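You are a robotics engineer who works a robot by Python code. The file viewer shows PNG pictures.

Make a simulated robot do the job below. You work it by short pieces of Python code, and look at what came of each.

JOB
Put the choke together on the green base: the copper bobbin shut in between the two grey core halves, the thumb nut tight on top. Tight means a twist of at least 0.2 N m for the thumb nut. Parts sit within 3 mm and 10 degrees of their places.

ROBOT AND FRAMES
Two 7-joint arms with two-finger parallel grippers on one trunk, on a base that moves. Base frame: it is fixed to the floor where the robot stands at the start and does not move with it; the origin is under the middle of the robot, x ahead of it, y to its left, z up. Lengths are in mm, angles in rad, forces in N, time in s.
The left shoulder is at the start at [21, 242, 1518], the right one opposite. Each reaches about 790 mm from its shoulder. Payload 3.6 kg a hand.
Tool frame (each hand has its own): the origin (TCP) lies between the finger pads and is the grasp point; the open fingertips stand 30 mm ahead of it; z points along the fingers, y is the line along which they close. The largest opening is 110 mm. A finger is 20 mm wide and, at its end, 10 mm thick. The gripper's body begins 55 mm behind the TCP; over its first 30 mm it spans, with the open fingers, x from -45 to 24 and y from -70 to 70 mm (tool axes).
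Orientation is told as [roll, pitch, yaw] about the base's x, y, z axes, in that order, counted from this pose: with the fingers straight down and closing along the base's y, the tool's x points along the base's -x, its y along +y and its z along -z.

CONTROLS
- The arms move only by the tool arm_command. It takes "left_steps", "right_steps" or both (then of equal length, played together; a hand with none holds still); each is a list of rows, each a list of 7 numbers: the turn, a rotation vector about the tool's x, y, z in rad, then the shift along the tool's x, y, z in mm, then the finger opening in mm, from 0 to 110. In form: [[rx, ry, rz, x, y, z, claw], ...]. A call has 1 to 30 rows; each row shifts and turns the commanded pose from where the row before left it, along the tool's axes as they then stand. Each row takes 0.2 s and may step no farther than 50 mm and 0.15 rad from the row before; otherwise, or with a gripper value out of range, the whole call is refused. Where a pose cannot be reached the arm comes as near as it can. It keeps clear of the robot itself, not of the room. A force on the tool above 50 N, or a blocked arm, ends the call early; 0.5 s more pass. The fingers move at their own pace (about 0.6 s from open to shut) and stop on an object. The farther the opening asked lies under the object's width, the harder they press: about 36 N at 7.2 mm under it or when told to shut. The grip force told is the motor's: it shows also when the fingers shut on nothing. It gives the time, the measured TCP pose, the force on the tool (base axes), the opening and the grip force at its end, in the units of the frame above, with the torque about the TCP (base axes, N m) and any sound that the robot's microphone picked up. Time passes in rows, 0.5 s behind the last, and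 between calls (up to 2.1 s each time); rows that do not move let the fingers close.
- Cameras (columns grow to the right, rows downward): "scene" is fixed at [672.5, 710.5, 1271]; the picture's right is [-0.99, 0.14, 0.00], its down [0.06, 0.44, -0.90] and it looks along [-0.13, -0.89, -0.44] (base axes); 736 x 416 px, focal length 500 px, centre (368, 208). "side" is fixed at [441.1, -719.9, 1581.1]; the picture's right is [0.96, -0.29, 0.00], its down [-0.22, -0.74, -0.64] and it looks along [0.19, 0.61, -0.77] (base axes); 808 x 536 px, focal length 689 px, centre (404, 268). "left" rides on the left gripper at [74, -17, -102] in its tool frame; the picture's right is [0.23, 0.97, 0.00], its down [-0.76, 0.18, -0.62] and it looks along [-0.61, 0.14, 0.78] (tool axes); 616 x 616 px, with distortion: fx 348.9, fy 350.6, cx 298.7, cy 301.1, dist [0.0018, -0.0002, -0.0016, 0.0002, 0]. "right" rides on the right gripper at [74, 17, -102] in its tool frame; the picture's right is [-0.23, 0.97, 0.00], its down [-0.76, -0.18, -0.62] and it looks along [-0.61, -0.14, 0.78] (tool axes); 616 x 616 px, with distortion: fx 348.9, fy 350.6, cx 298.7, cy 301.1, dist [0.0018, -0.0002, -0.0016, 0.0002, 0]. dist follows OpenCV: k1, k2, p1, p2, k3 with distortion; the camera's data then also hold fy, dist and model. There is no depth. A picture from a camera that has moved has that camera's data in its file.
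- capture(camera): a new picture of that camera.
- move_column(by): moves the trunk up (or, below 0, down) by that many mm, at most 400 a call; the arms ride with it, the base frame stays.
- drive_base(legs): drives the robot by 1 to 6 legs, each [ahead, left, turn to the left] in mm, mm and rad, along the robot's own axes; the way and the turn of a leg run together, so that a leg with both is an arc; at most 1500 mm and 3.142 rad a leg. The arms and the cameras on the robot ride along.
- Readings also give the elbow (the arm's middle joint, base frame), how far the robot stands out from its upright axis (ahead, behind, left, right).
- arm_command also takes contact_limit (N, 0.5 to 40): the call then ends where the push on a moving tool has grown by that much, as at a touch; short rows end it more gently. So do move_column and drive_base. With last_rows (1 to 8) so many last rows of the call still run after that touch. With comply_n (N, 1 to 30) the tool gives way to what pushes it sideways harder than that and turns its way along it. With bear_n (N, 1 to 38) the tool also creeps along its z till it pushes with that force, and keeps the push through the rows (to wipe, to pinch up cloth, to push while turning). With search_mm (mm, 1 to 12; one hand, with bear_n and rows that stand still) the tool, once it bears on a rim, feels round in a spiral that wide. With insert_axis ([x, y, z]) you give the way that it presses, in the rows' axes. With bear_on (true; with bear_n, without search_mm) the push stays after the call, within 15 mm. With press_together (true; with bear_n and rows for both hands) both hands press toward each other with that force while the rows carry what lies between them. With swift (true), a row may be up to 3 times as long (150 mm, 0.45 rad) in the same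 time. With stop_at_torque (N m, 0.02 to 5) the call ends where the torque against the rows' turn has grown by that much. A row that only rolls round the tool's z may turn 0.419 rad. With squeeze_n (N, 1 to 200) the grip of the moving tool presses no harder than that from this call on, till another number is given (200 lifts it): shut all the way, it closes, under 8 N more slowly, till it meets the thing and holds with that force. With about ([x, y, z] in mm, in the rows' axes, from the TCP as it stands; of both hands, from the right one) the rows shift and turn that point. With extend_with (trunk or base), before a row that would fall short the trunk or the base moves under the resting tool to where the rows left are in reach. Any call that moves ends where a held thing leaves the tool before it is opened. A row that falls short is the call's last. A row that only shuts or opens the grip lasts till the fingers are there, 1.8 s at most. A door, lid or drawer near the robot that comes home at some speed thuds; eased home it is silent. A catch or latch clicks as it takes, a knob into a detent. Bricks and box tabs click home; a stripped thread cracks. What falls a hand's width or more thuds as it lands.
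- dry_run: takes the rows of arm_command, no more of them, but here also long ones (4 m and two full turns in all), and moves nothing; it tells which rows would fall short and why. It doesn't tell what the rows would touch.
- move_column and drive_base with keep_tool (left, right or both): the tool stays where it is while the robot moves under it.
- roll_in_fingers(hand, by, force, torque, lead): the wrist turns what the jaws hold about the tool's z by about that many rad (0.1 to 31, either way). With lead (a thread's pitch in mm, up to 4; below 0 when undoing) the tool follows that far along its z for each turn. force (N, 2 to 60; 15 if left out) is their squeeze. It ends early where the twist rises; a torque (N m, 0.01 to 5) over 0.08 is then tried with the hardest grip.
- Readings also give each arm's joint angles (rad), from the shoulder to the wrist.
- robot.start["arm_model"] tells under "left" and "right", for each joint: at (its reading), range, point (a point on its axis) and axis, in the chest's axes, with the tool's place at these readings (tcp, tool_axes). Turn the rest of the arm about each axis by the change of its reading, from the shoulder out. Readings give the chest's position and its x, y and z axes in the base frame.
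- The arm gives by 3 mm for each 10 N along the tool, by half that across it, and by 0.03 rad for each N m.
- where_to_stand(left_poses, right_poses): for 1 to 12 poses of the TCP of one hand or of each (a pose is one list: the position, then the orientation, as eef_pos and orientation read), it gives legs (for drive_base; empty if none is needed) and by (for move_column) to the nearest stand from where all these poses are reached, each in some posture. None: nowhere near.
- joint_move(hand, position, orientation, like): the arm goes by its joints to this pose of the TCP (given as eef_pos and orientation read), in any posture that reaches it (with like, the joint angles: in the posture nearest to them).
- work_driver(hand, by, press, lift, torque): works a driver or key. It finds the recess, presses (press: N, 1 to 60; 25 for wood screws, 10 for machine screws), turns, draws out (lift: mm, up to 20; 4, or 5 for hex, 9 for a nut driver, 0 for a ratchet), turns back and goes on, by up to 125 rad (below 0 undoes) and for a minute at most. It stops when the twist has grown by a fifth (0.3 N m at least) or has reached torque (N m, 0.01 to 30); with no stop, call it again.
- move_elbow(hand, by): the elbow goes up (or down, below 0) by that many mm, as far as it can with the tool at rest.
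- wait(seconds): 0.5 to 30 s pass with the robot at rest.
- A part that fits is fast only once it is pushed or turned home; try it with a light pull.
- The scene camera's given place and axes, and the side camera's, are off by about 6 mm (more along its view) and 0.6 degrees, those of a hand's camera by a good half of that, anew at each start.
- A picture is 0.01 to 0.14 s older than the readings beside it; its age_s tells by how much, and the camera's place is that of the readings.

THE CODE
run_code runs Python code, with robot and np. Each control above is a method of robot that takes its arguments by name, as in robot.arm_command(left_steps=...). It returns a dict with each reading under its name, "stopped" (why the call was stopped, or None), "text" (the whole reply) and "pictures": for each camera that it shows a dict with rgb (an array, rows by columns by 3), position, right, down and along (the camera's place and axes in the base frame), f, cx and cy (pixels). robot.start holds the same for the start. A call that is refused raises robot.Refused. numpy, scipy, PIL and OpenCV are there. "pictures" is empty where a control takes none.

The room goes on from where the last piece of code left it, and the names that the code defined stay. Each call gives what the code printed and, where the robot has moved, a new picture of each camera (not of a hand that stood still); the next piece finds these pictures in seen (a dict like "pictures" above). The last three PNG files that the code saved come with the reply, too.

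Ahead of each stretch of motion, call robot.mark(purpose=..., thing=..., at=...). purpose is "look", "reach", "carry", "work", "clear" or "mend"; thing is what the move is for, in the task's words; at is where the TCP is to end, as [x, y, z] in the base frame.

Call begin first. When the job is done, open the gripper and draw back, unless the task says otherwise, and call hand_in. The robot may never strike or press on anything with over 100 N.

Request:
begin()

```text
The code runs in /workdir/runs/start0.
t: 0.0
left_eef_pos: [408.1, 50.1, 1144.4]
left_orientation: [0.001, 0.001, 0.0]
left_force: [0.6, 0.8, -0.6]
left_ft_torque: [-0.03, -0.05, 0.01]
left_opening: 109.9
left_finger_force: 0.0
left_joint angles: [1.318, 0.298, -1.822, 1.555, 1.745, -1.482, 1.759]
left_elbow: [313.7, 306.0, 1430.4]
right_eef_pos: [364.5, -303.2, 1041.9]
right_orientation: [0.0, 0.0, 0.001]
right_force: [0.6, -0.5, -0.3]
right_ft_torque: [0.01, -0.01, -0.04]
right_opening: 110.0
right_finger_force: 0.1
right_joint angles: [0.129, -0.101, 0.305, 1.651, 2.253, 2.162, 2.072]
right_elbow: [89.8, -217.2, 1213.0]
trunk travel left (down, up): [-631.0, 132.0]
robot x, y, heading: [-3.4, 1.7, 0.001]
stands out: [461.0, 276.0, 374.0, 375.0]
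chest position: [2.6, 0.8, 1517.9]
chest axes: [[1.0, 0.0, -0.0045], [0.0, 1.0, 0.0], [0.0045, 0.0, 1.0]]
at 0 s; pictures: scene, right, left, side
```

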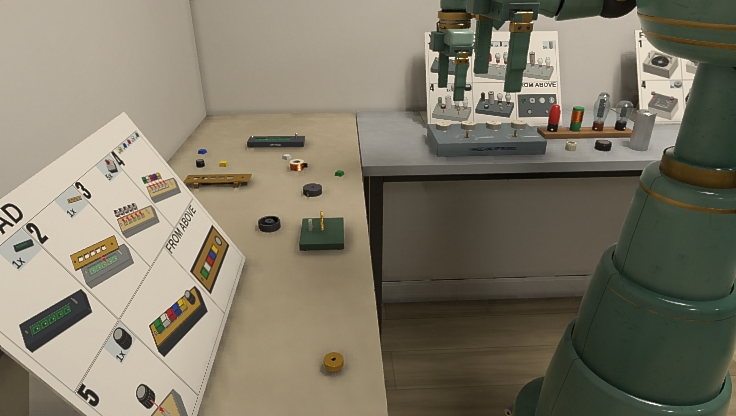

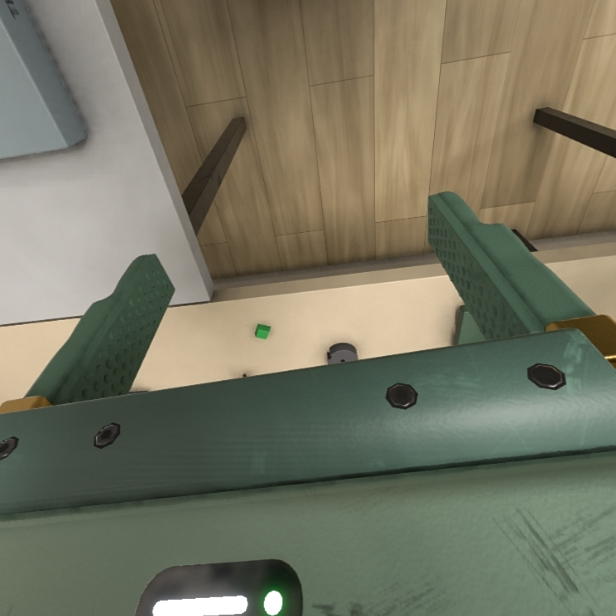

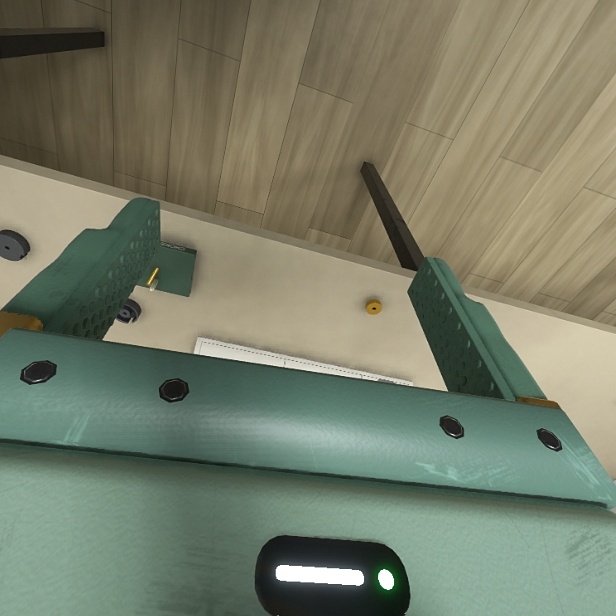

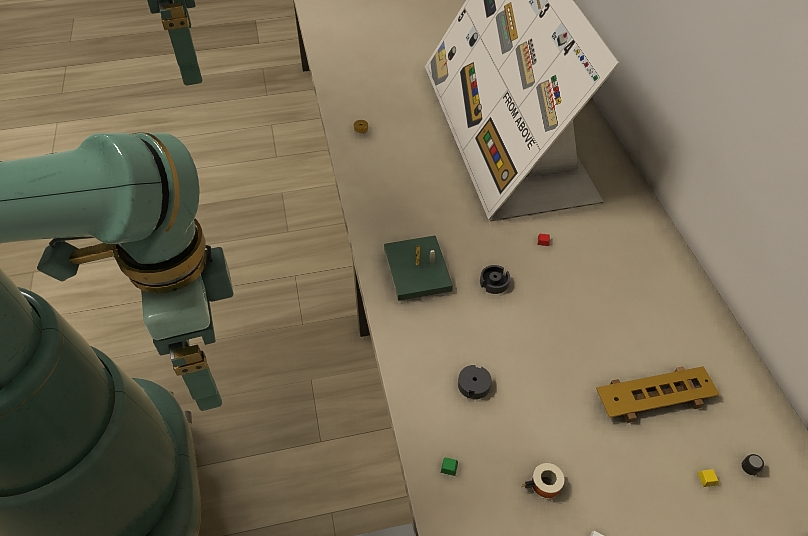

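```python
import cv2, json
from PIL import Image
S=robot.start
print(S.keys())
P=S['pictures']
for k,v in P.items():
    print(k,{a:(b if a!='rgb' else b.shape) for a,b in v.items()})
print(S['arm_model'])
def crop(p,x0,y0,x1,y1,s,name):
    im=Image.fromarray(p['rgb']).crop((x0,y0,x1,y1)).resize((int((x1-x0)*s),int((y1-y0)*s)),Image.BICUBIC); im.save(name)
crop(P['side'],370,220,530,320,7,'a.png')
crop(P['side'],430,350,590,510,6,'b.png')
crop(P['scene'],240,140,370,260,8,'c.png')
```

```text
dict_keys(['stopped', 'text', 't', 'left_eef_pos', 'left_orientation', 'left_force', 'left_ft_torque', 'left_opening', 'left_finger_force', 'left_joint angles', 'left_elbow', 'right_eef_pos', 'right_orientation', 'right_force', 'right_ft_torque', 'right_opening', 'right_finger_force', 'right_joint angles', 'right_elbow', 'trunk travel left (down, up)', 'robot x, y, heading', 'stands out', 'chest position', 'chest axes', 'pictures', 'arm_model'])
scene {'position': array([ 672.5,  710.5, 1271. ]), 'right': array([-0.9895,  0.1444,  0.    ]), 'down': array([ 0.0638,  0.4374, -0.897 ]), 'along': array([-0.1295, -0.8876, -0.442 ]), 'f': 500.0, 'cx': 368.0, 'cy': 208.0, 'age_s': 0.1, 'rgb': (416, 736, 3)}
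right {'position': array([ 290.6, -287.2, 1143.8]), 'right': array([2.270e-01, 9.739e-01, 9.000e-04]), 'down': array([ 0.7614, -0.1781,  0.6233]), 'along': array([ 0.6072, -0.1408, -0.782 ]), 'f': 348.9, 'cx': 298.7, 'cy': 301.1, 'fy': 350.6, 'dist': array([ 0.0018, -0.0002, -0.0016,  0.0002,  0.    ]), 'model': 'radial', 'age_s': 0.089, 'rgb': (616, 616, 3)}
left {'position': array([ 334. ,   33.5, 1246.4]), 'right': array([-2.282e-01,  9.737e-01,  1.000e-04]), 'down': array([0.7623, 0.1786, 0.6221]), 'along': array([ 0.6057,  0.1421, -0.783 ]), 'f': 348.9, 'cx': 298.7, 'cy': 301.1, 'fy': 350.6, 'dist': array([ 0.0018, -0.0002, -0.0016,  0.0002,  0.    ]), 'model': 'radial', 'age_s': 0.074, 'rgb': (616, 616, 3)}
side {'position': array([ 441.1, -719.9, 1581.1]), 'right': array([ 0.957 , -0.2901,  0.    ]), 'down': array([-0.2233, -0.7368, -0.6382]), 'along': array([ 0.1851,  0.6108, -0.7699]), 'f': 688.6, 'cx': 404.0, 'cy': 268.0, 'age_s': 0.099, 'rgb': (536, 808, 3)}
{'left': {'at': [1.31772, 0.29932, -1.82195, 1.55544, 1.74585, -1.48213, 1.75859], 'range': [[-1.15192, 2.96706], [-0.40143, 2.56563], [-2.56563, 2.56563], [0.03491, 2.51327], [-2.86234, 2.86234], [-2.86234, 2.86234], [-3.00197, 3.00197]], 'point': [[19.4, 173.7, 0.2], [19.4, 241.8, 0.2], [106.0, 269.4, -22.1], [314.4, 306.8, -83.4], [362.3, 230.9, -119.3], [407.1, 50.6, -181.2], [407.3, 50.6, -236.2]], 'axis': [[0.0, -1.0, 0.0], [0.2501, 0.0, 0.9682], [-0.9252, -0.2949, 0.239], [-0.3132, 0.2374, -0.9195], [-0.2286, 0.9209, 0.3157], [-0.8531, 0.1613, 0.4962], [-0.0046, -0.0001, 1.0]], 'slides': [False, False, False, False, False, False, False], 'tcp': [407.9, 50.6, -371.2], 'tool_axes': [[-1.0, -0.0004, -0.0046], [-0.0004, 1.0, 0.0001], [0.0046, 0.0001, -1.0]]}, 'right': {'at': [0.12846, -0.10105, 0.30526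, 1.65143, 2.25339, 2.16194, 2.07223], 'range': [[-1.15192, 2.96706], [-0.40143, 2.56563], [-2.56563, 2.56563], [0.03491, 2.51327], [-2.86234, 2.86234], [-2.86234, 2.86234], [-3.00197, 3.00197]], 'point': [[19.4, -173.6, 0.3], [19.4, -241.6, 0.3], [31.4, -232.2, -92.1], [87.0, -218.9, -304.9], [179.3, -244.9, -317.5], [362.7, -304.8, -283.9], [362.9, -304.8, -338.9]], 'axis': [[0.0, -1.0, 0.0], [-0.9917, 0.0, -0.1285], [0.1279, 0.1009, -0.9866], [-0.2856, -0.9489, -0.134], [0.9364, -0.3061, 0.1718], [0.7615, 0.4166, -0.4966], [0.0045, 0.0004, -1.0]], 'slides': [False, False, False, False, False, False, False], 'tcp': [363.5, -304.8, -473.9], 'tool_axes': [[-1.0, -0.0002, -0.0044], [-0.0002, 1.0, 0.0004], [0.0045, 0.0004, -1.0]]}}
at 0 s; pictures: a.png, b.png, c.png
```

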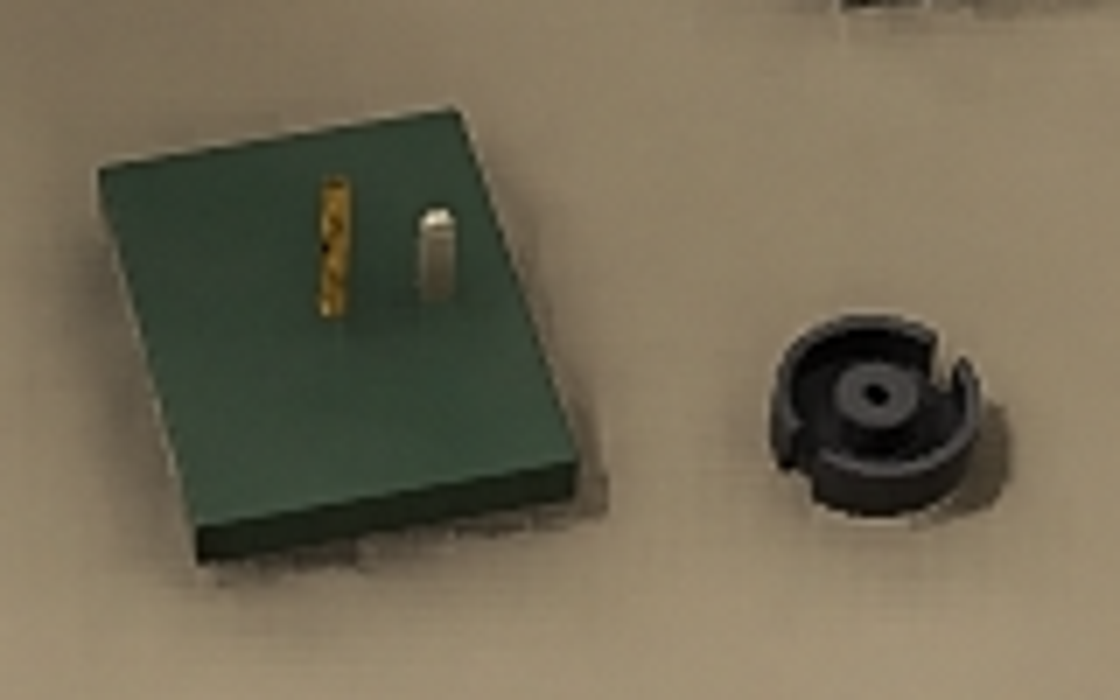

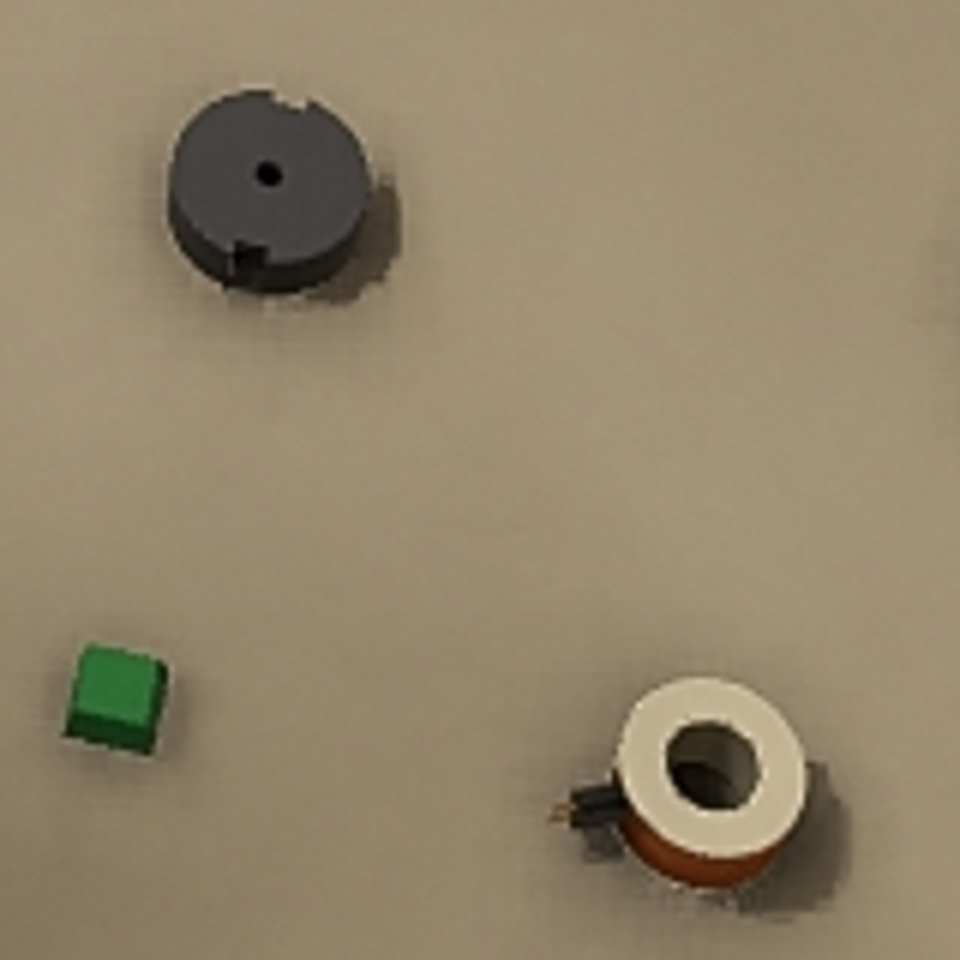

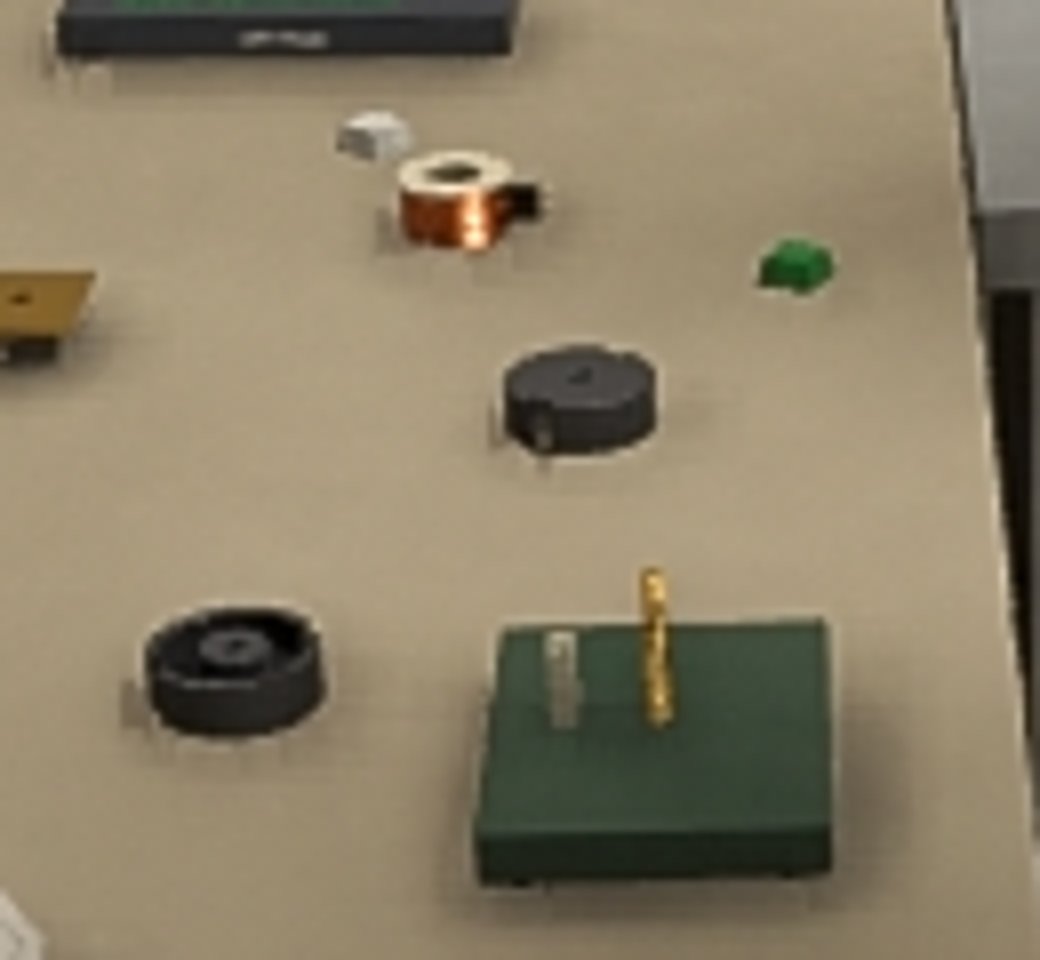

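```python
def ray(p,u,v):
    if 'dist' in p:
        K=np.array([[p['f'],0,p['cx']],[0,p['fy'],p['cy']],[0,0,1]])
        x,y=cv2.undistortPoints(np.array([[[u,v]]],float),K,np.array(p['dist'],float)).ravel()
    else:
        x=(u-p['cx'])/p['f'];y=(v-p['cy'])/p['f']
    d=x*np.array(p['right'])+y*np.array(p['down'])+np.array(p['along'])
    return np.array(p['position'],float),d/np.linalg.norm(d)
def tri(obs):
    A=np.zeros((3,3));b=np.zeros(3);rs=[]
    for p,u,v in obs:
        o,d=ray(p,u,v);M=np.eye(3)-np.outer(d,d);A+=M;b+=M@o;rs.append((o,M))
    X=np.linalg.solve(A,b)
    return X.round(1),[round(float(np.linalg.norm(M@(X-o))),1) for o,M in rs]
def onz(p,u,v,z):
    o,d=ray(p,u,v);return o+d*(z-o[2])/d[2]
def proj(p,X):
    X=np.atleast_2d(np.array(X,float))-p['position']
    c=np.stack([X@p['right'],X@p['down'],X@p['along']],1)
    x=c[:,0]/c[:,2];y=c[:,1]/c[:,2]
    if 'dist' in p:
        k1,k2,p1,p2,k3=p['dist'];r2=x*x+y*y;g=1+k1*r2+k2*r2*r2
        x,y=x*g+2*p1*x*y+p2*(r2+2*x*x),y*g+p1*(r2+2*y*y)+2*p2*x*y
        return np.stack([p['cx']+p['f']*x,p['cy']+p['fy']*y],1)
    return np.stack([p['cx']+p['f']*x,p['cy']+p['f']*y],1)
sd=P['side'];sc=P['scene']
A=lambda x,y:(sd,370+x/7,220+y/7)
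B=lambda x,y:(sd,430+x/6,350+y/6)
C=lambda x,y:(sc,240+x/8,140+y/8)
for n,o in dict(studtop=[A(337,182),C(653,572)],studbot=[A(333,312),C(659,720)],keytop=[A(437,217),C(561,637)],keybot=[A(435,295),C(566,725)],
 lowcore=[A(877,394),C(236,646)],upcore=[B(268,174),C(581,376)],bob=[B(712,766),C(455,173)],green=[B(118,682),C(797,255)],
 c1=[A(98,170),C(833,828)],c2=[A(456,107),C(476,833)],c3=[A(577,458),C(503,627)],c4=[A(197,527),C(826,620)],
 c1b=[A(197,563),C(826,650)],nut=[(sd,361,124),(sc,333,358)]).items(): print(n,tri(o))
crop(P['left'],0,200,210,340,5,'a.png')
crop(P['side'],340,105,385,150,14,'b.png')
crop(P['scene'],310,340,355,385,14,'c.png')
```

```text
studtop (array([ 641.6, -115.1,  859.6]), [3.4, 3.4])
studbot (array([ 641.4, -115.9,  820.4]), [3.1, 3.1])
keytop (array([ 663. , -116.7,  843.6]), [3.0, 3.0])
keybot (array([ 663. , -117.4,  820. ]), [3.1, 3.1])
lowcore (array([ 740.5, -169. ,  820.3]), [3.0, 3.0])
upcore (array([ 651.7, -317.5,  821.4]), [4.5, 4.5])
bob (array([ 684.1, -465.6,  827.9]), [5.3, 5.3])
green (array([ 584.1, -411.9,  815.7]), [6.0, 6.0])
c1 (array([606.1, -62.7, 818.7]), [3.2, 3.2])
c2 (array([684.4, -69.3, 820.4]), [2.4, 2.4])
c3 (array([ 676.3, -167.4,  821.3]), [3.2, 3.2])
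c4 (array([ 598.2, -160.9,  820.4]), [3.7, 3.7])
c1b (array([ 597.9, -162.7,  811.1]), [3.4, 3.4])
nut (array([647. , 220.6, 816.7]), [0.7, 0.7])
at 0 s; pictures: a.png, b.png, c.png
```

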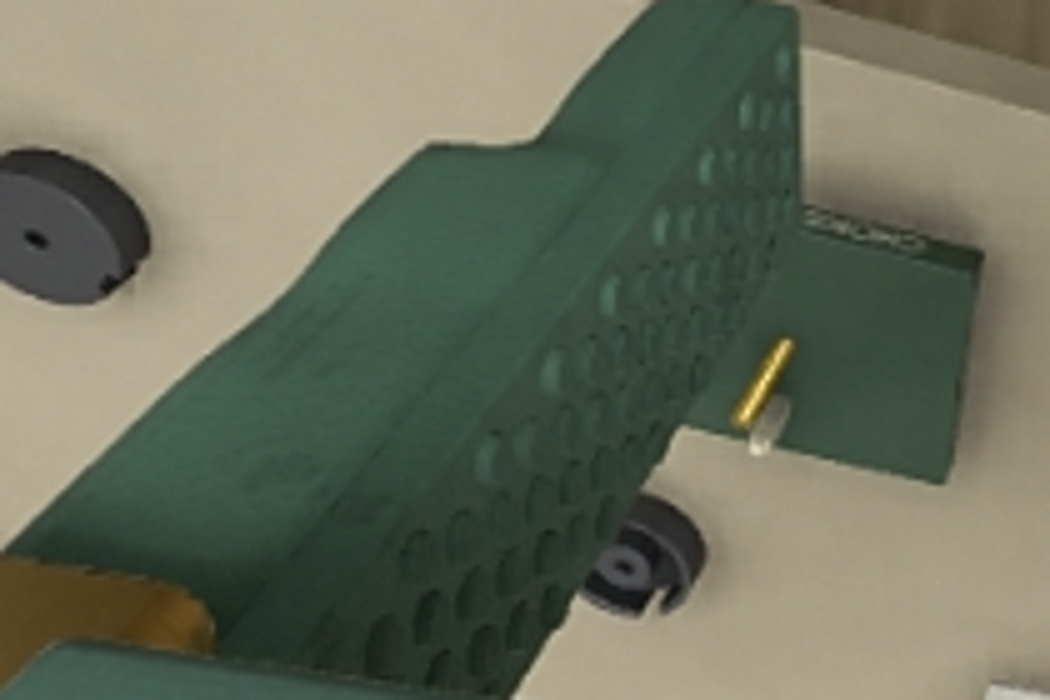

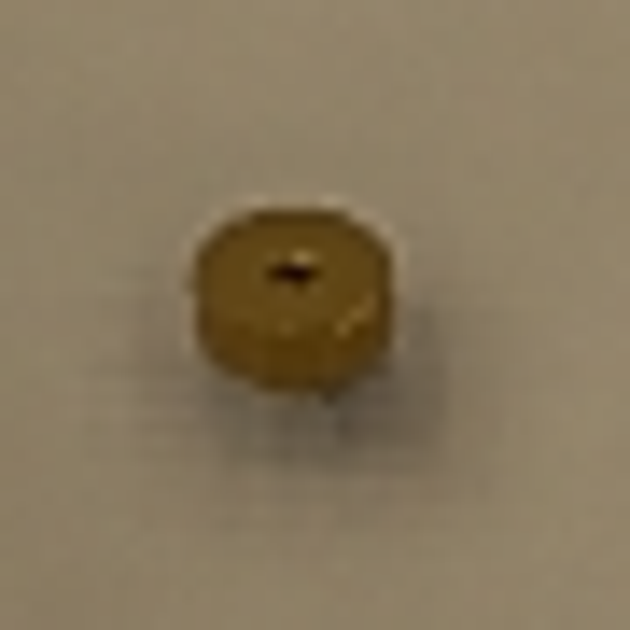

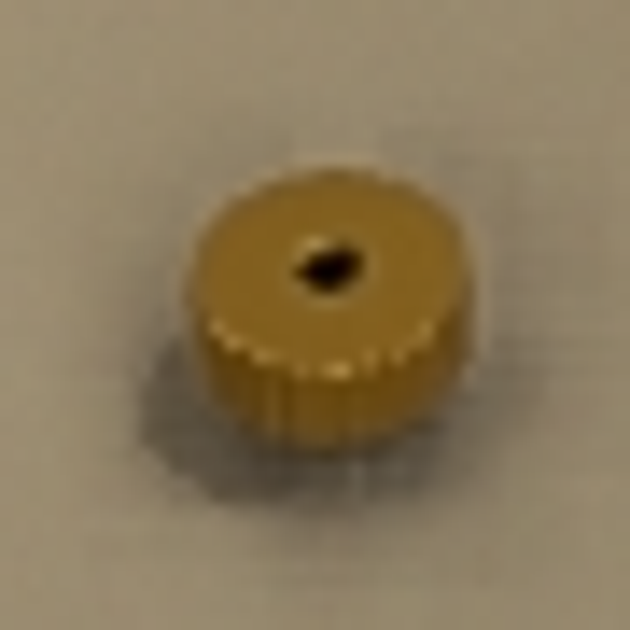

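```python
np.set_printoptions(precision=2,suppress=True,linewidth=150)
def ang(a,b): d=b-a; return np.degrees(np.arctan2(d[1],d[0])), np.linalg.norm(d)
print('low',ang(onz(*A(792,440),820),onz(*A(948,352),820)))
print('up',ang(onz(*B(248,250),821),onz(*B(290,102),821)))
print('bob',ang(onz(*B(712,766),828),onz(*B(575,800),821)))
for uv in [(300,20),(360,290),(415,530)]: print('side edge',onz(sd,*uv,805))
for uv in [(356,115),(386,410),(365,167),(660,162),(205,115)]: print('scene edge',onz(sc,*uv,805))
for uv in [(212,300),(610,258),(100,0)]: print('right edge',onz(P['right'],*uv,805))
print('board', tri([(sd,491,219),(sc,245,260)]),tri([(sd,618,62),(sc,125,112)]), onz(sd,426,68,808))
print('red',onz(sd,544,238,815))
R=[[740,-169,838,0,0,0.25],[641,-115,850,0,0,-0.08],[641,-115,930,0,0,-0.08],[684,-465,845,0,0,0],[652,-317,838,0,0,1.1],[740,-169,930,0,0,0.25]]
L=[[647,220,838,0,0,0],[641,-115,890,0,0,0],[641,-115,890,0,0,-1.5],[641,-115,940,0,0,-0.7]]
print(robot.where_to_stand(left_poses=L,right_poses=R)['text'])
print(robot.where_to_stand(right_poses=R)['text'])
```

```text
low (np.float64(17.500190494952985), np.float64(40.69113388141844))
up (np.float64(55.73887087641232), np.float64(37.440179175966946))
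bob (np.float64(171.56704612348682), np.float64(26.58501748429746))
side edge [614.97 602.18 805.  ]
side edge [ 555.82 -124.98  805.  ]
side edge [ 529.56 -470.2   805.  ]
scene edge [ 473.3  -936.37  805.  ]
scene edge [591.77 301.68 805.  ]
scene edge [ 509.6  -458.57  805.  ]
scene edge [-252.09 -382.97  805.  ]
scene edge [  979.39 -1010.22   805.  ]
right edge [ 527.58 -452.37  805.  ]
right edge [574.04   8.48 805.  ]
right edge [ 246.4  -426.72  805.  ]
board (array([780.7, -51.7, 807.6]), [3.8, 3.8]) (array([ 925.5,  -66.1, 1070.1]), [0.3, 0.3]) [812.13 358.71 808.  ]
red [ 843.09 -117.09  815.  ]
legs: [[225.0, 0.0, 0.0]]
by: -400.0
legs: [[150.0, 0.0, 0.0]]
by: -500.0
at 0 s; pictures: scene, side
```

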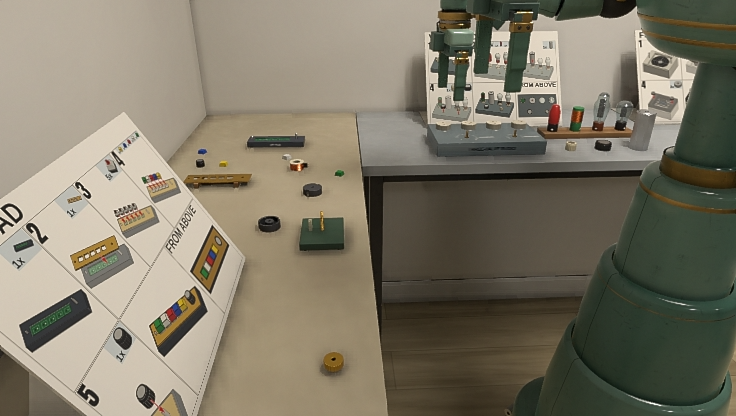

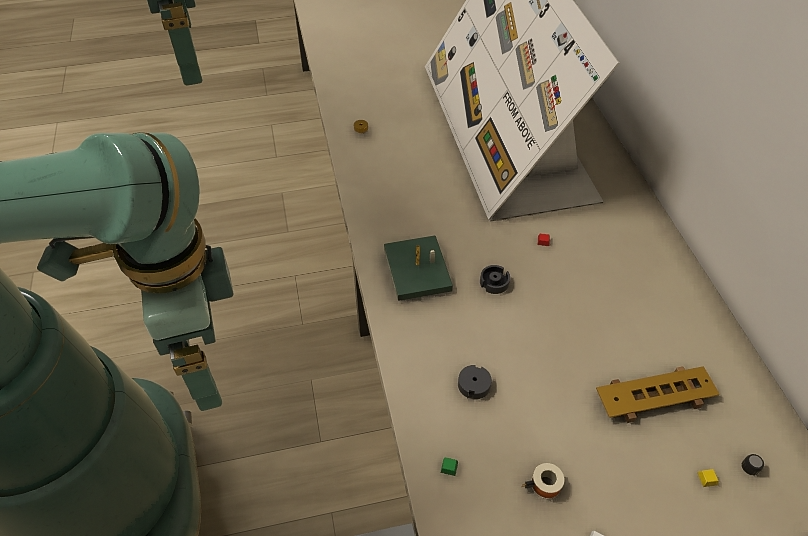

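```python
from scipy.spatial.transform import Rotation as Rot
from scipy.optimize import least_squares
R0=np.diag([-1.,1,-1])
def Rof(o): return Rot.from_euler('xyz',o).as_matrix()@R0
def oof(R): return Rot.from_matrix(R@R0.T).as_euler('xyz')
AM=S['arm_model']
def fk(h,q):
    m=AM[h];R=np.eye(3);t=np.zeros(3);pts=[]
    for i in range(7):
        a=np.array(m['axis'][i]);p=np.array(m['point'][i]);pts.append(R@p+t)
        Ri=Rot.from_rotvec(a/np.linalg.norm(a)*(q[i]-m['at'][i])).as_matrix()
        t=R@(p-Ri@p)+t;R=R@Ri
    return R@np.array(m['tcp'])+t,R@np.array(m['tool_axes']).T,pts
def ik(h,q0,pos,yaw,st):
    bx,by,hd,cz=st;Rc=Rot.from_euler('z',hd).as_matrix();c=np.array([bx,by,cz])
    pl=Rc.T@(np.array(pos)-c);Rl=Rc.T@Rof([0,0,yaw]);rg=np.array(AM[h]['range'])
    def f(q):
        p,R,_=fk(h,q);return np.r_[p-pl,300*Rot.from_matrix(R@Rl.T).as_rotvec(),2*(q-q0)]
    r=least_squares(f,np.clip(q0,rg[:,0]+.051,rg[:,1]-.051),bounds=(rg[:,0]+.05,rg[:,1]-.05))
    return r.x,np.linalg.norm(r.fun[:6]),Rc@fk(h,r.x)[2][3]+c
for st in [(230,-40,-0.08,1218),(230,-40,-0.08,1168)]:
    print(st)
    for h,ps in (('right',[[570,-370,1042,0,0,-.08]]+R),('left',[[640,-22,1144,0,0,-.08]]+L)):
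        q=np.array(AM[h]['at'])
        for p in ps:
            q,e,el=ik(h,q,p[:3],p[5],st);print(h,p,q,round(e,1),el.round())
```

```text
(230, -40, -0.08, 1218)
right [570, -370, 1042, 0, 0, -0.08] [ 0.5   0.77 -0.34  2.13  2.81  2.81  2.57] 76.2 [ 349. -502. 1029.]
right [740, -169, 838, 0, 0, 0.25] [ 0.78 -0.05 -0.53  0.99  2.75  2.11  2.56] 0.1 [ 469. -270. 1016.]
right [641, -115, 850, 0, 0, -0.08] [ 0.56  0.01 -0.7   1.5   2.55  2.49  2.92] 0.0 [ 416. -281.  966.]
right [641, -115, 930, 0, 0, -0.08] [ 0.78  0.11 -0.84  1.63  2.63  2.78  2.92] 0.0 [ 462. -314. 1010.]
right [684, -465, 845, 0, 0, 0] [ 0.58  0.45 -0.16  1.24  2.81  2.24  2.25] 0.0 [ 399. -428.  998.]
right [652, -317, 838, 0, 0, 1.1] [ 0.48  0.39 -0.45  1.58  2.81  2.36  1.52] 0.0 [ 381. -401.  971.]
right [740, -169, 930, 0, 0, 0.25] [ 0.86 -0.05 -0.48  1.18  2.44  2.58  2.26] 0.0 [ 484. -273. 1034.]
left [640, -22, 1144, 0, 0, -0.08] [ 1.96  0.34 -1.7   1.66  2.54 -1.88  1.89] 0.0 [ 556.  255. 1331.]
left [647, 220, 838, 0, 0, 0] [ 1.37  0.94 -1.93  1.78  1.68 -1.29  1.36] 0.0 [ 488.  418. 1167.]
left [641, -115, 890, 0, 0, 0] [ 1.46  0.01 -1.88  1.34  1.95 -1.48  1.86] 0.0 [ 575.  151. 1174.]
left [641, -115, 890, 0, 0, -1.5] [ 1.35  0.04 -1.74  1.34  1.88 -1.62  0.41] 0.0 [ 571.  158. 1146.]
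left [641, -115, 940, 0, 0, -0.7] [ 1.54  0.04 -1.82  1.41  2.05 -1.57  1.22] 0.0 [ 579.  159. 1201.]
(230, -40, -0.08, 1168)
right [570, -370, 1042, 0, 0, -0.08] [ 0.58  0.78 -0.34  2.14  2.81  2.81  2.57] 110.7 [ 361. -506.  992.]
right [740, -169, 838, 0, 0, 0.25] [ 0.84 -0.   -0.59  1.11  2.73  2.32  2.5 ] 0.1 [ 479. -285.  979.]
right [641, -115, 850, 0, 0, -0.08] [ 0.69  0.07 -0.78  1.59  2.56  2.7   2.89] 0.0 [ 443. -301.  939.]
right [641, -115, 930, 0, 0, -0.08] [ 0.92  0.15 -0.89  1.64  2.77  2.81  2.95] 12.4 [ 487. -328.  995.]
right [684, -465, 845, 0, 0, 0] [ 0.64  0.53 -0.24  1.34  2.81  2.42  2.22] 0.0 [ 403. -449.  967.]
right [652, -317, 838, 0, 0, 1.1] [ 0.58  0.46 -0.51  1.67  2.81  2.54  1.48] 0.0 [ 396. -423.  943.]
right [740, -169, 930, 0, 0, 0.25] [ 0.97  0.01 -0.57  1.23  2.43  2.8   2.18] 0.0 [ 501. -291. 1011.]
left [640, -22, 1144, 0, 0, -0.08] [ 2.06  0.33 -1.69  1.58  2.68 -1.97  1.88] 0.0 [ 544.  250. 1310.]
left [647, 220, 838, 0, 0, 0] [ 1.48  0.99 -1.91  1.87  1.79 -1.41  1.41] 0.0 [ 481.  429. 1140.]
left [641, -115, 890, 0, 0, 0] [ 1.57  0.03 -1.86  1.41  2.06 -1.53  1.9 ] 0.0 [ 579.  157. 1159.]
left [641, -115, 890, 0, 0, -1.5] [ 1.43  0.06 -1.67  1.41  1.98 -1.73  0.48] 0.0 [ 576.  164. 1121.]
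left [641, -115, 940, 0, 0, -0.7] [ 1.63  0.06 -1.77  1.45  2.16 -1.66  1.25] 0.0 [ 580.  163. 1181.]
at 0 s; pictures: none, as the robot has not moved
```

```python
def ikm(h,q0,pos,yaw,st):
    bx,by,hd,cz=st;Rc=Rot.from_euler('z',hd).as_matrix();c=np.array([bx,by,cz])
    pl=Rc.T@(np.array(pos)-c);Rl=Rc.T@Rof([0,0,yaw]);rg=np.array(AM[h]['range']);mid=rg.mean(1);hw=(rg[:,1]-rg[:,0])/2
    def f(q):
        p,R,_=fk(h,q);m=hw-np.abs(q-mid);return np.r_[p-pl,300*Rot.from_matrix(R@Rl.T).as_rotvec(),6*np.exp(-m/0.35),0.3*(q-q0)]
    r=least_squares(f,np.clip(q0,rg[:,0]+.011,rg[:,1]-.011),bounds=(rg[:,0]+.01,rg[:,1]-.01),max_nfev=60)
    return r.x,np.linalg.norm(r.fun[:6]),Rc@fk(h,r.x)[2][3]+c,(hw-np.abs(r.x-mid)).min()
for st in [(230,-30,-0.08,1318),(230,-30,-0.08,1268),(230,0,0,1288),(230,30,0.1,1288),(230,60,-0.08,1288)]:
    print(st)
    for h,ps in (('right',R),('left',L[:2])):
        q=np.array(AM[h]['at'])
        for p in ps:
            q,e,el,m=ikm(h,q,p[:3],p[5],st);print(h,p,q,round(e,1),el.round(),round(m,2))
```

```text
(230, -30, -0.08, 1318)
right [740, -169, 838, 0, 0, 0.25] [ 0.79 -0.26  0.04  0.51  2.46  1.57  2.56] 0.3 [ 471. -212. 1127.] 0.14
right [641, -115, 850, 0, 0, -0.08] [ 0.34 -0.25 -0.3   1.25  2.34  2.03  2.82] 0.2 [ 363. -197. 1045.] 0.15
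right [641, -115, 930, 0, 0, -0.08] [ 0.42 -0.15 -0.45  1.48  2.23  2.48  2.67] 0.1 [ 383. -226. 1049.] 0.25
right [684, -465, 845, 0, 0, 0] [0.67 0.05 0.6  0.87 2.26 1.78 2.02] 0.0 [ 439. -321. 1090.] 0.45
right [652, -317, 838, 0, 0, 1.1] [ 0.35 -0.02  0.07  1.29  2.42  2.02  1.23] 0.0 [ 365. -278. 1036.] 0.38
right [740, -169, 930, 0, 0, 0.25] [ 0.72 -0.16 -0.26  0.98  2.46  2.13  2.39] 0.1 [ 458. -233. 1107.] 0.24
left [647, 220, 838, 0, 0, 0] [ 0.77  0.8  -1.35  1.51  1.42 -1.4   1.24] 0.0 [ 455.  398. 1151.] 1.0
left [641, -115, 890, 0, 0, 0] [ 1.01 -0.06 -1.54  1.05  1.53 -1.63  1.73] 0.1 [ 527.  140. 1155.] 0.34
(230, -30, -0.08, 1268)
right [740, -169, 838, 0, 0, 0.25] [ 0.72 -0.2  -0.17  0.83  2.49  1.91  2.46] 0.1 [ 457. -222. 1058.] 0.2
right [641, -115, 850, 0, 0, -0.08] [ 0.38 -0.19 -0.39  1.41  2.27  2.31  2.73] 0.1 [ 372. -214.  995.] 0.21
right [641, -115, 930, 0, 0, -0.08] [ 0.58  0.01 -0.66  1.58  2.37  2.72  2.72] 0.3 [ 421. -274. 1019.] 0.15
right [684, -465, 845, 0, 0, 0] [0.62 0.09 0.44 1.07 2.26 2.07 1.93] 0.0 [ 429. -328. 1032.] 0.49
right [652, -317, 838, 0, 0, 1.1] [ 0.36  0.04 -0.02  1.45  2.36  2.28  1.14] 0.0 [ 366. -296.  987.] 0.44
right [740, -169, 930, 0, 0, 0.25] [ 0.76 -0.11 -0.34  1.11  2.42  2.37  2.3 ] 0.0 [ 467. -247. 1064.] 0.29
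left [647, 220, 838, 0, 0, 0] [ 0.85  0.87 -1.35  1.66  1.52 -1.51  1.34] 0.0 [ 457.  415. 1126.] 0.85
left [641, -115, 890, 0, 0, 0] [ 1.11 -0.02 -1.54  1.2   1.66 -1.73  1.85] 0.1 [ 544.  153. 1130.] 0.39
(230, 0, 0, 1288)
right [740, -169, 838, 0, 0, 0.25] [ 0.62 -0.12 -0.04  0.95  2.44  1.93  2.37] 0.1 [ 453. -202. 1054.] 0.28
right [641, -115, 850, 0, 0, -0.08] [ 0.29 -0.13 -0.26  1.49  2.27  2.27  2.67] 0.1 [ 365. -194. 1001.] 0.27
right [641, -115, 930, 0, 0, -0.08] [ 0.47  0.12 -0.54  1.68  2.36  2.7   2.69] 0.3 [ 412. -263. 1021.] 0.16
right [684, -465, 845, 0, 0, 0] [0.62 0.12 0.68 1.04 2.21 1.96 1.86] 0.0 [ 448. -299. 1052.] 0.53
right [652, -317, 838, 0, 0, 1.1] [0.3  0.05 0.18 1.47 2.35 2.21 1.07] 0.0 [ 369. -263.  999.] 0.45
right [740, -169, 930, 0, 0, 0.25] [ 0.66 -0.02 -0.23  1.23  2.36  2.4   2.21] 0.0 [ 463. -230. 1060.] 0.38
left [647, 220, 838, 0, 0, 0] [ 0.87  0.67 -1.38  1.52  1.48 -1.53  1.32] 0.0 [ 453.  413. 1123.] 0.99
left [641, -115, 890, 0, 0, 0] [ 1.07 -0.26 -1.56  0.87  1.6  -1.65  1.67] 0.3 [ 508.  133. 1149.] 0.14
(230, 30, 0.1, 1288)
right [740, -169, 838, 0, 0, 0.25] [ 0.52 -0.03  0.08  1.15  2.39  2.04  2.25] 0.0 [ 451. -182. 1031.] 0.37
right [641, -115, 850, 0, 0, -0.08] [ 0.21 -0.05 -0.13  1.64  2.25  2.34  2.58] 0.0 [ 363. -180.  989.] 0.35
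right [641, -115, 930, 0, 0, -0.08] [ 0.39  0.29 -0.45  1.82  2.44  2.72  2.71] 0.3 [ 419. -271. 1018.] 0.14
right [684, -465, 845, 0, 0, 0] [0.62 0.19 0.92 1.07 2.12 1.96 1.72] 0.0 [ 472. -269. 1053.] 0.59
right [652, -317, 838, 0, 0, 1.1] [0.24 0.08 0.38 1.54 2.32 2.25 0.94] 0.0 [ 376. -235.  993.] 0.48
right [740, -169, 930, 0, 0, 0.25] [ 0.57  0.13 -0.15  1.4   2.34  2.52  2.12] 0.1 [ 467. -227. 1043.] 0.34
left [647, 220, 838, 0, 0, 0] [ 0.92  0.47 -1.43  1.39  1.49 -1.57  1.31] 0.0 [ 447.  410. 1115.] 0.87
left [641, -115, 890, 0, 0, 0] [ 1.06 -0.39 -1.57  0.78  1.56 -1.6   1.59] 25.5 [ 480.  151. 1153.] 0.01
(230, 60, -0.08, 1288)
right [740, -169, 838, 0, 0, 0.25] [ 0.7  -0.12  0.05  0.83  2.43  1.85  2.27] 0.1 [ 453. -163. 1069.] 0.28
right [641, -115, 850, 0, 0, -0.08] [ 0.32 -0.08 -0.23  1.47  2.32  2.26  2.57] 0.1 [ 358. -161. 1003.] 0.32
right [641, -115, 930, 0, 0, -0.08] [ 0.48  0.16 -0.5   1.66  2.42  2.66  2.59] 0.2 [ 393. -231. 1025.] 0.2
right [684, -465, 845, 0, 0, 0] [0.91 0.2  0.97 0.58 2.02 1.64 1.9 ] 0.1 [ 470. -288. 1116.] 0.55
right [652, -317, 838, 0, 0, 1.1] [0.42 0.05 0.28 1.3  2.34 2.12 0.95] 0.0 [ 381. -217. 1016.] 0.45
right [740, -169, 930, 0, 0, 0.25] [ 0.71 -0.03 -0.15  1.14  2.36  2.34  2.1 ] 0.0 [ 455. -188. 1071.] 0.38
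left [647, 220, 838, 0, 0, 0] [ 0.86  0.64 -1.4   1.57  1.46 -1.56  1.5 ] 0.0 [ 487.  445. 1117.] 0.94
left [641, -115, 890, 0, 0, 0] [ 1.09 -0.39 -1.57  0.64  1.62 -1.58  1.63] 5.9 [ 503.  134. 1161.] 0.01
at 0 s; pictures: none, as the robot has not moved
```

```python
LOG={'s':dict(P)}
print(ikm('right',np.array(AM['right']['at']),[590,-325,932],-0.03,(232,-12,-0.03,1288)))
def show(r,hs=('left','right')):
    print('stopped:',r['stopped'],'t',r['t'])
    for h in hs:
        if h+'_eef_pos' in r: print(h,*[r.get(h+k) for k in('_eef_pos','_orientation','_force','_ft_torque','_opening','_finger_force','_joint angles')])
    for k in r:
        if not k.startswith(('left_','right_')) and k not in('stopped','text','t','pictures','chest axes','stands out','trunk travel left (down, up)'): print(' ',k,r[k])
def snap(tag,cams=('right','left','side','scene')):
    LOG.setdefault(tag,{})
    for c in cams:
        r=robot.capture(camera=c);LOG[tag][c]=r['pictures'][c]
    return r
robot.mark(purpose='reach',thing='lower grey core half',at=[590,-325,932])
r=robot.drive_base(legs=[[235,-10,-0.03]]);show(r)
x=snap('d');print(x['text'])
if not r['stopped']:
    r=robot.move_column(by=-110);show(r);snap('c1')
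```

```text
(array([ 0.22,  0.49, -0.19,  1.93,  2.58,  2.68,  2.37]), np.float64(0.21582646904014283), array([ 327.95, -398.09, 1022.84]), np.float64(0.18374519879185236))
stopped: None t 4.1
left [648.6, 25.0, 1144.9] [0.0, -0.001, -0.03] [0.3, -0.6, -0.3] [0.0, -0.01, -0.03] 109.9 0.1 [1.318, 0.3, -1.822, 1.555, 1.745, -1.482, 1.758]
right [593.4, -329.7, 1041.7] [0.0, 0.0, -0.029] [0.8, 0.7, -0.5] [-0.01, 0.01, 0.0] 110.0 0.1 [0.106, -0.021, 0.222, 1.651, 2.337, 2.173, 2.155]
  robot x, y, heading [237.4, -13.2, -0.032]
  chest position [240.7, -15.0, 1518.9]
taken
stopped: None t 6.0
left [649.2, 23.7, 1034.9] [0.0, -0.001, -0.03] [-0.2, -0.9, -0.4] [-0.01, 0.0, -0.01] 109.9 0.1 [1.309, 0.312, -1.789, 1.583, 1.728, -1.518, 1.787]
right [592.3, -329.4, 935.1] [0.0, 0.0, -0.029] [-0.3, 0.8, -1.2] [-0.02, -0.01, -0.01] 110.0 0.1 [0.105, -0.019, 0.22, 1.677, 2.335, 2.187, 2.149]
  robot x, y, heading [237.3, -13.2, -0.032]
  chest position [246.6, -14.6, 1409.4]
at 6 s; pictures: scene, right, left, side
```

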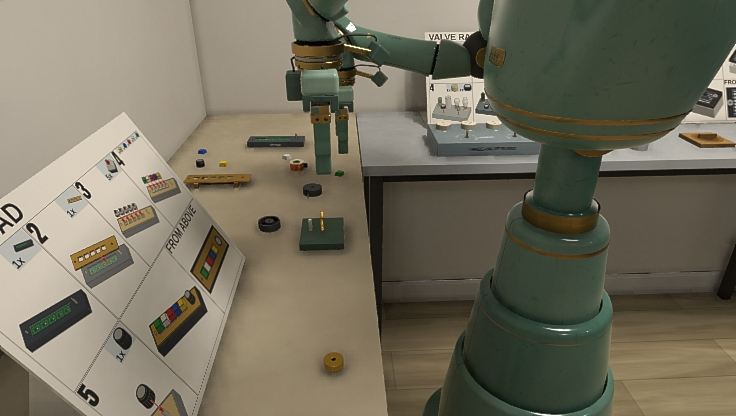

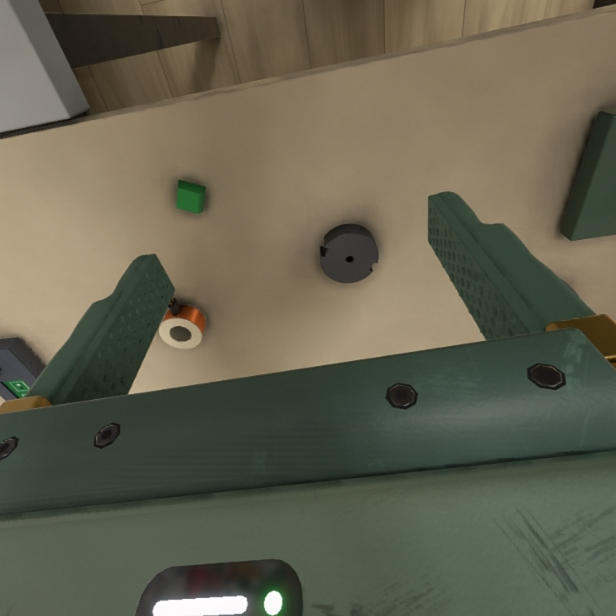

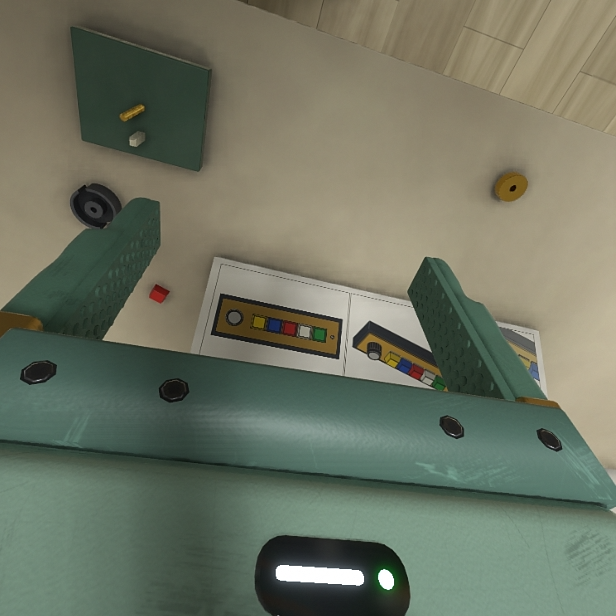

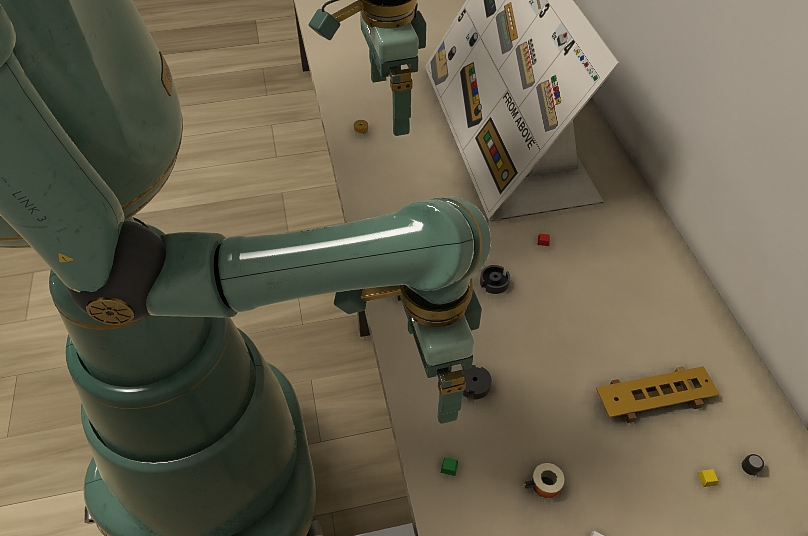

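```python
r=robot.move_column(by=-115,keep_tool='right');show(r);snap('c2')
last=r
Image.fromarray(np.hstack([LOG['d']['right']['rgb'],LOG['d']['left']['rgb']])).save('a.png')
crop(LOG['c1']['left'],55,15,235,245,5,'b.png')
crop(LOG['c1']['right'],150,170,400,360,5,'c.png')
```

```text
stopped: None t 8.4
left [648.6, 24.1, 921.4] [0.0, -0.001, -0.03] [0.2, -0.6, 0.1] [0.01, -0.06, -0.02] 109.9 0.0 [1.344, 0.332, -1.785, 1.656, 1.707, -1.543, 1.852]
right [592.1, -329.0, 934.8] [0.0, 0.0, -0.029] [0.1, -0.1, -0.4] [0.0, -0.01, -0.01] 110.0 0.2 [0.175, 0.417, -0.08, 2.032, 2.332, 2.857, 2.131]
  robot x, y, heading [237.3, -13.2, -0.032]
  chest position [264.1, -13.7, 1294.5]
at 8 s; pictures: scene, left, side, a.png, b.png, c.png
```

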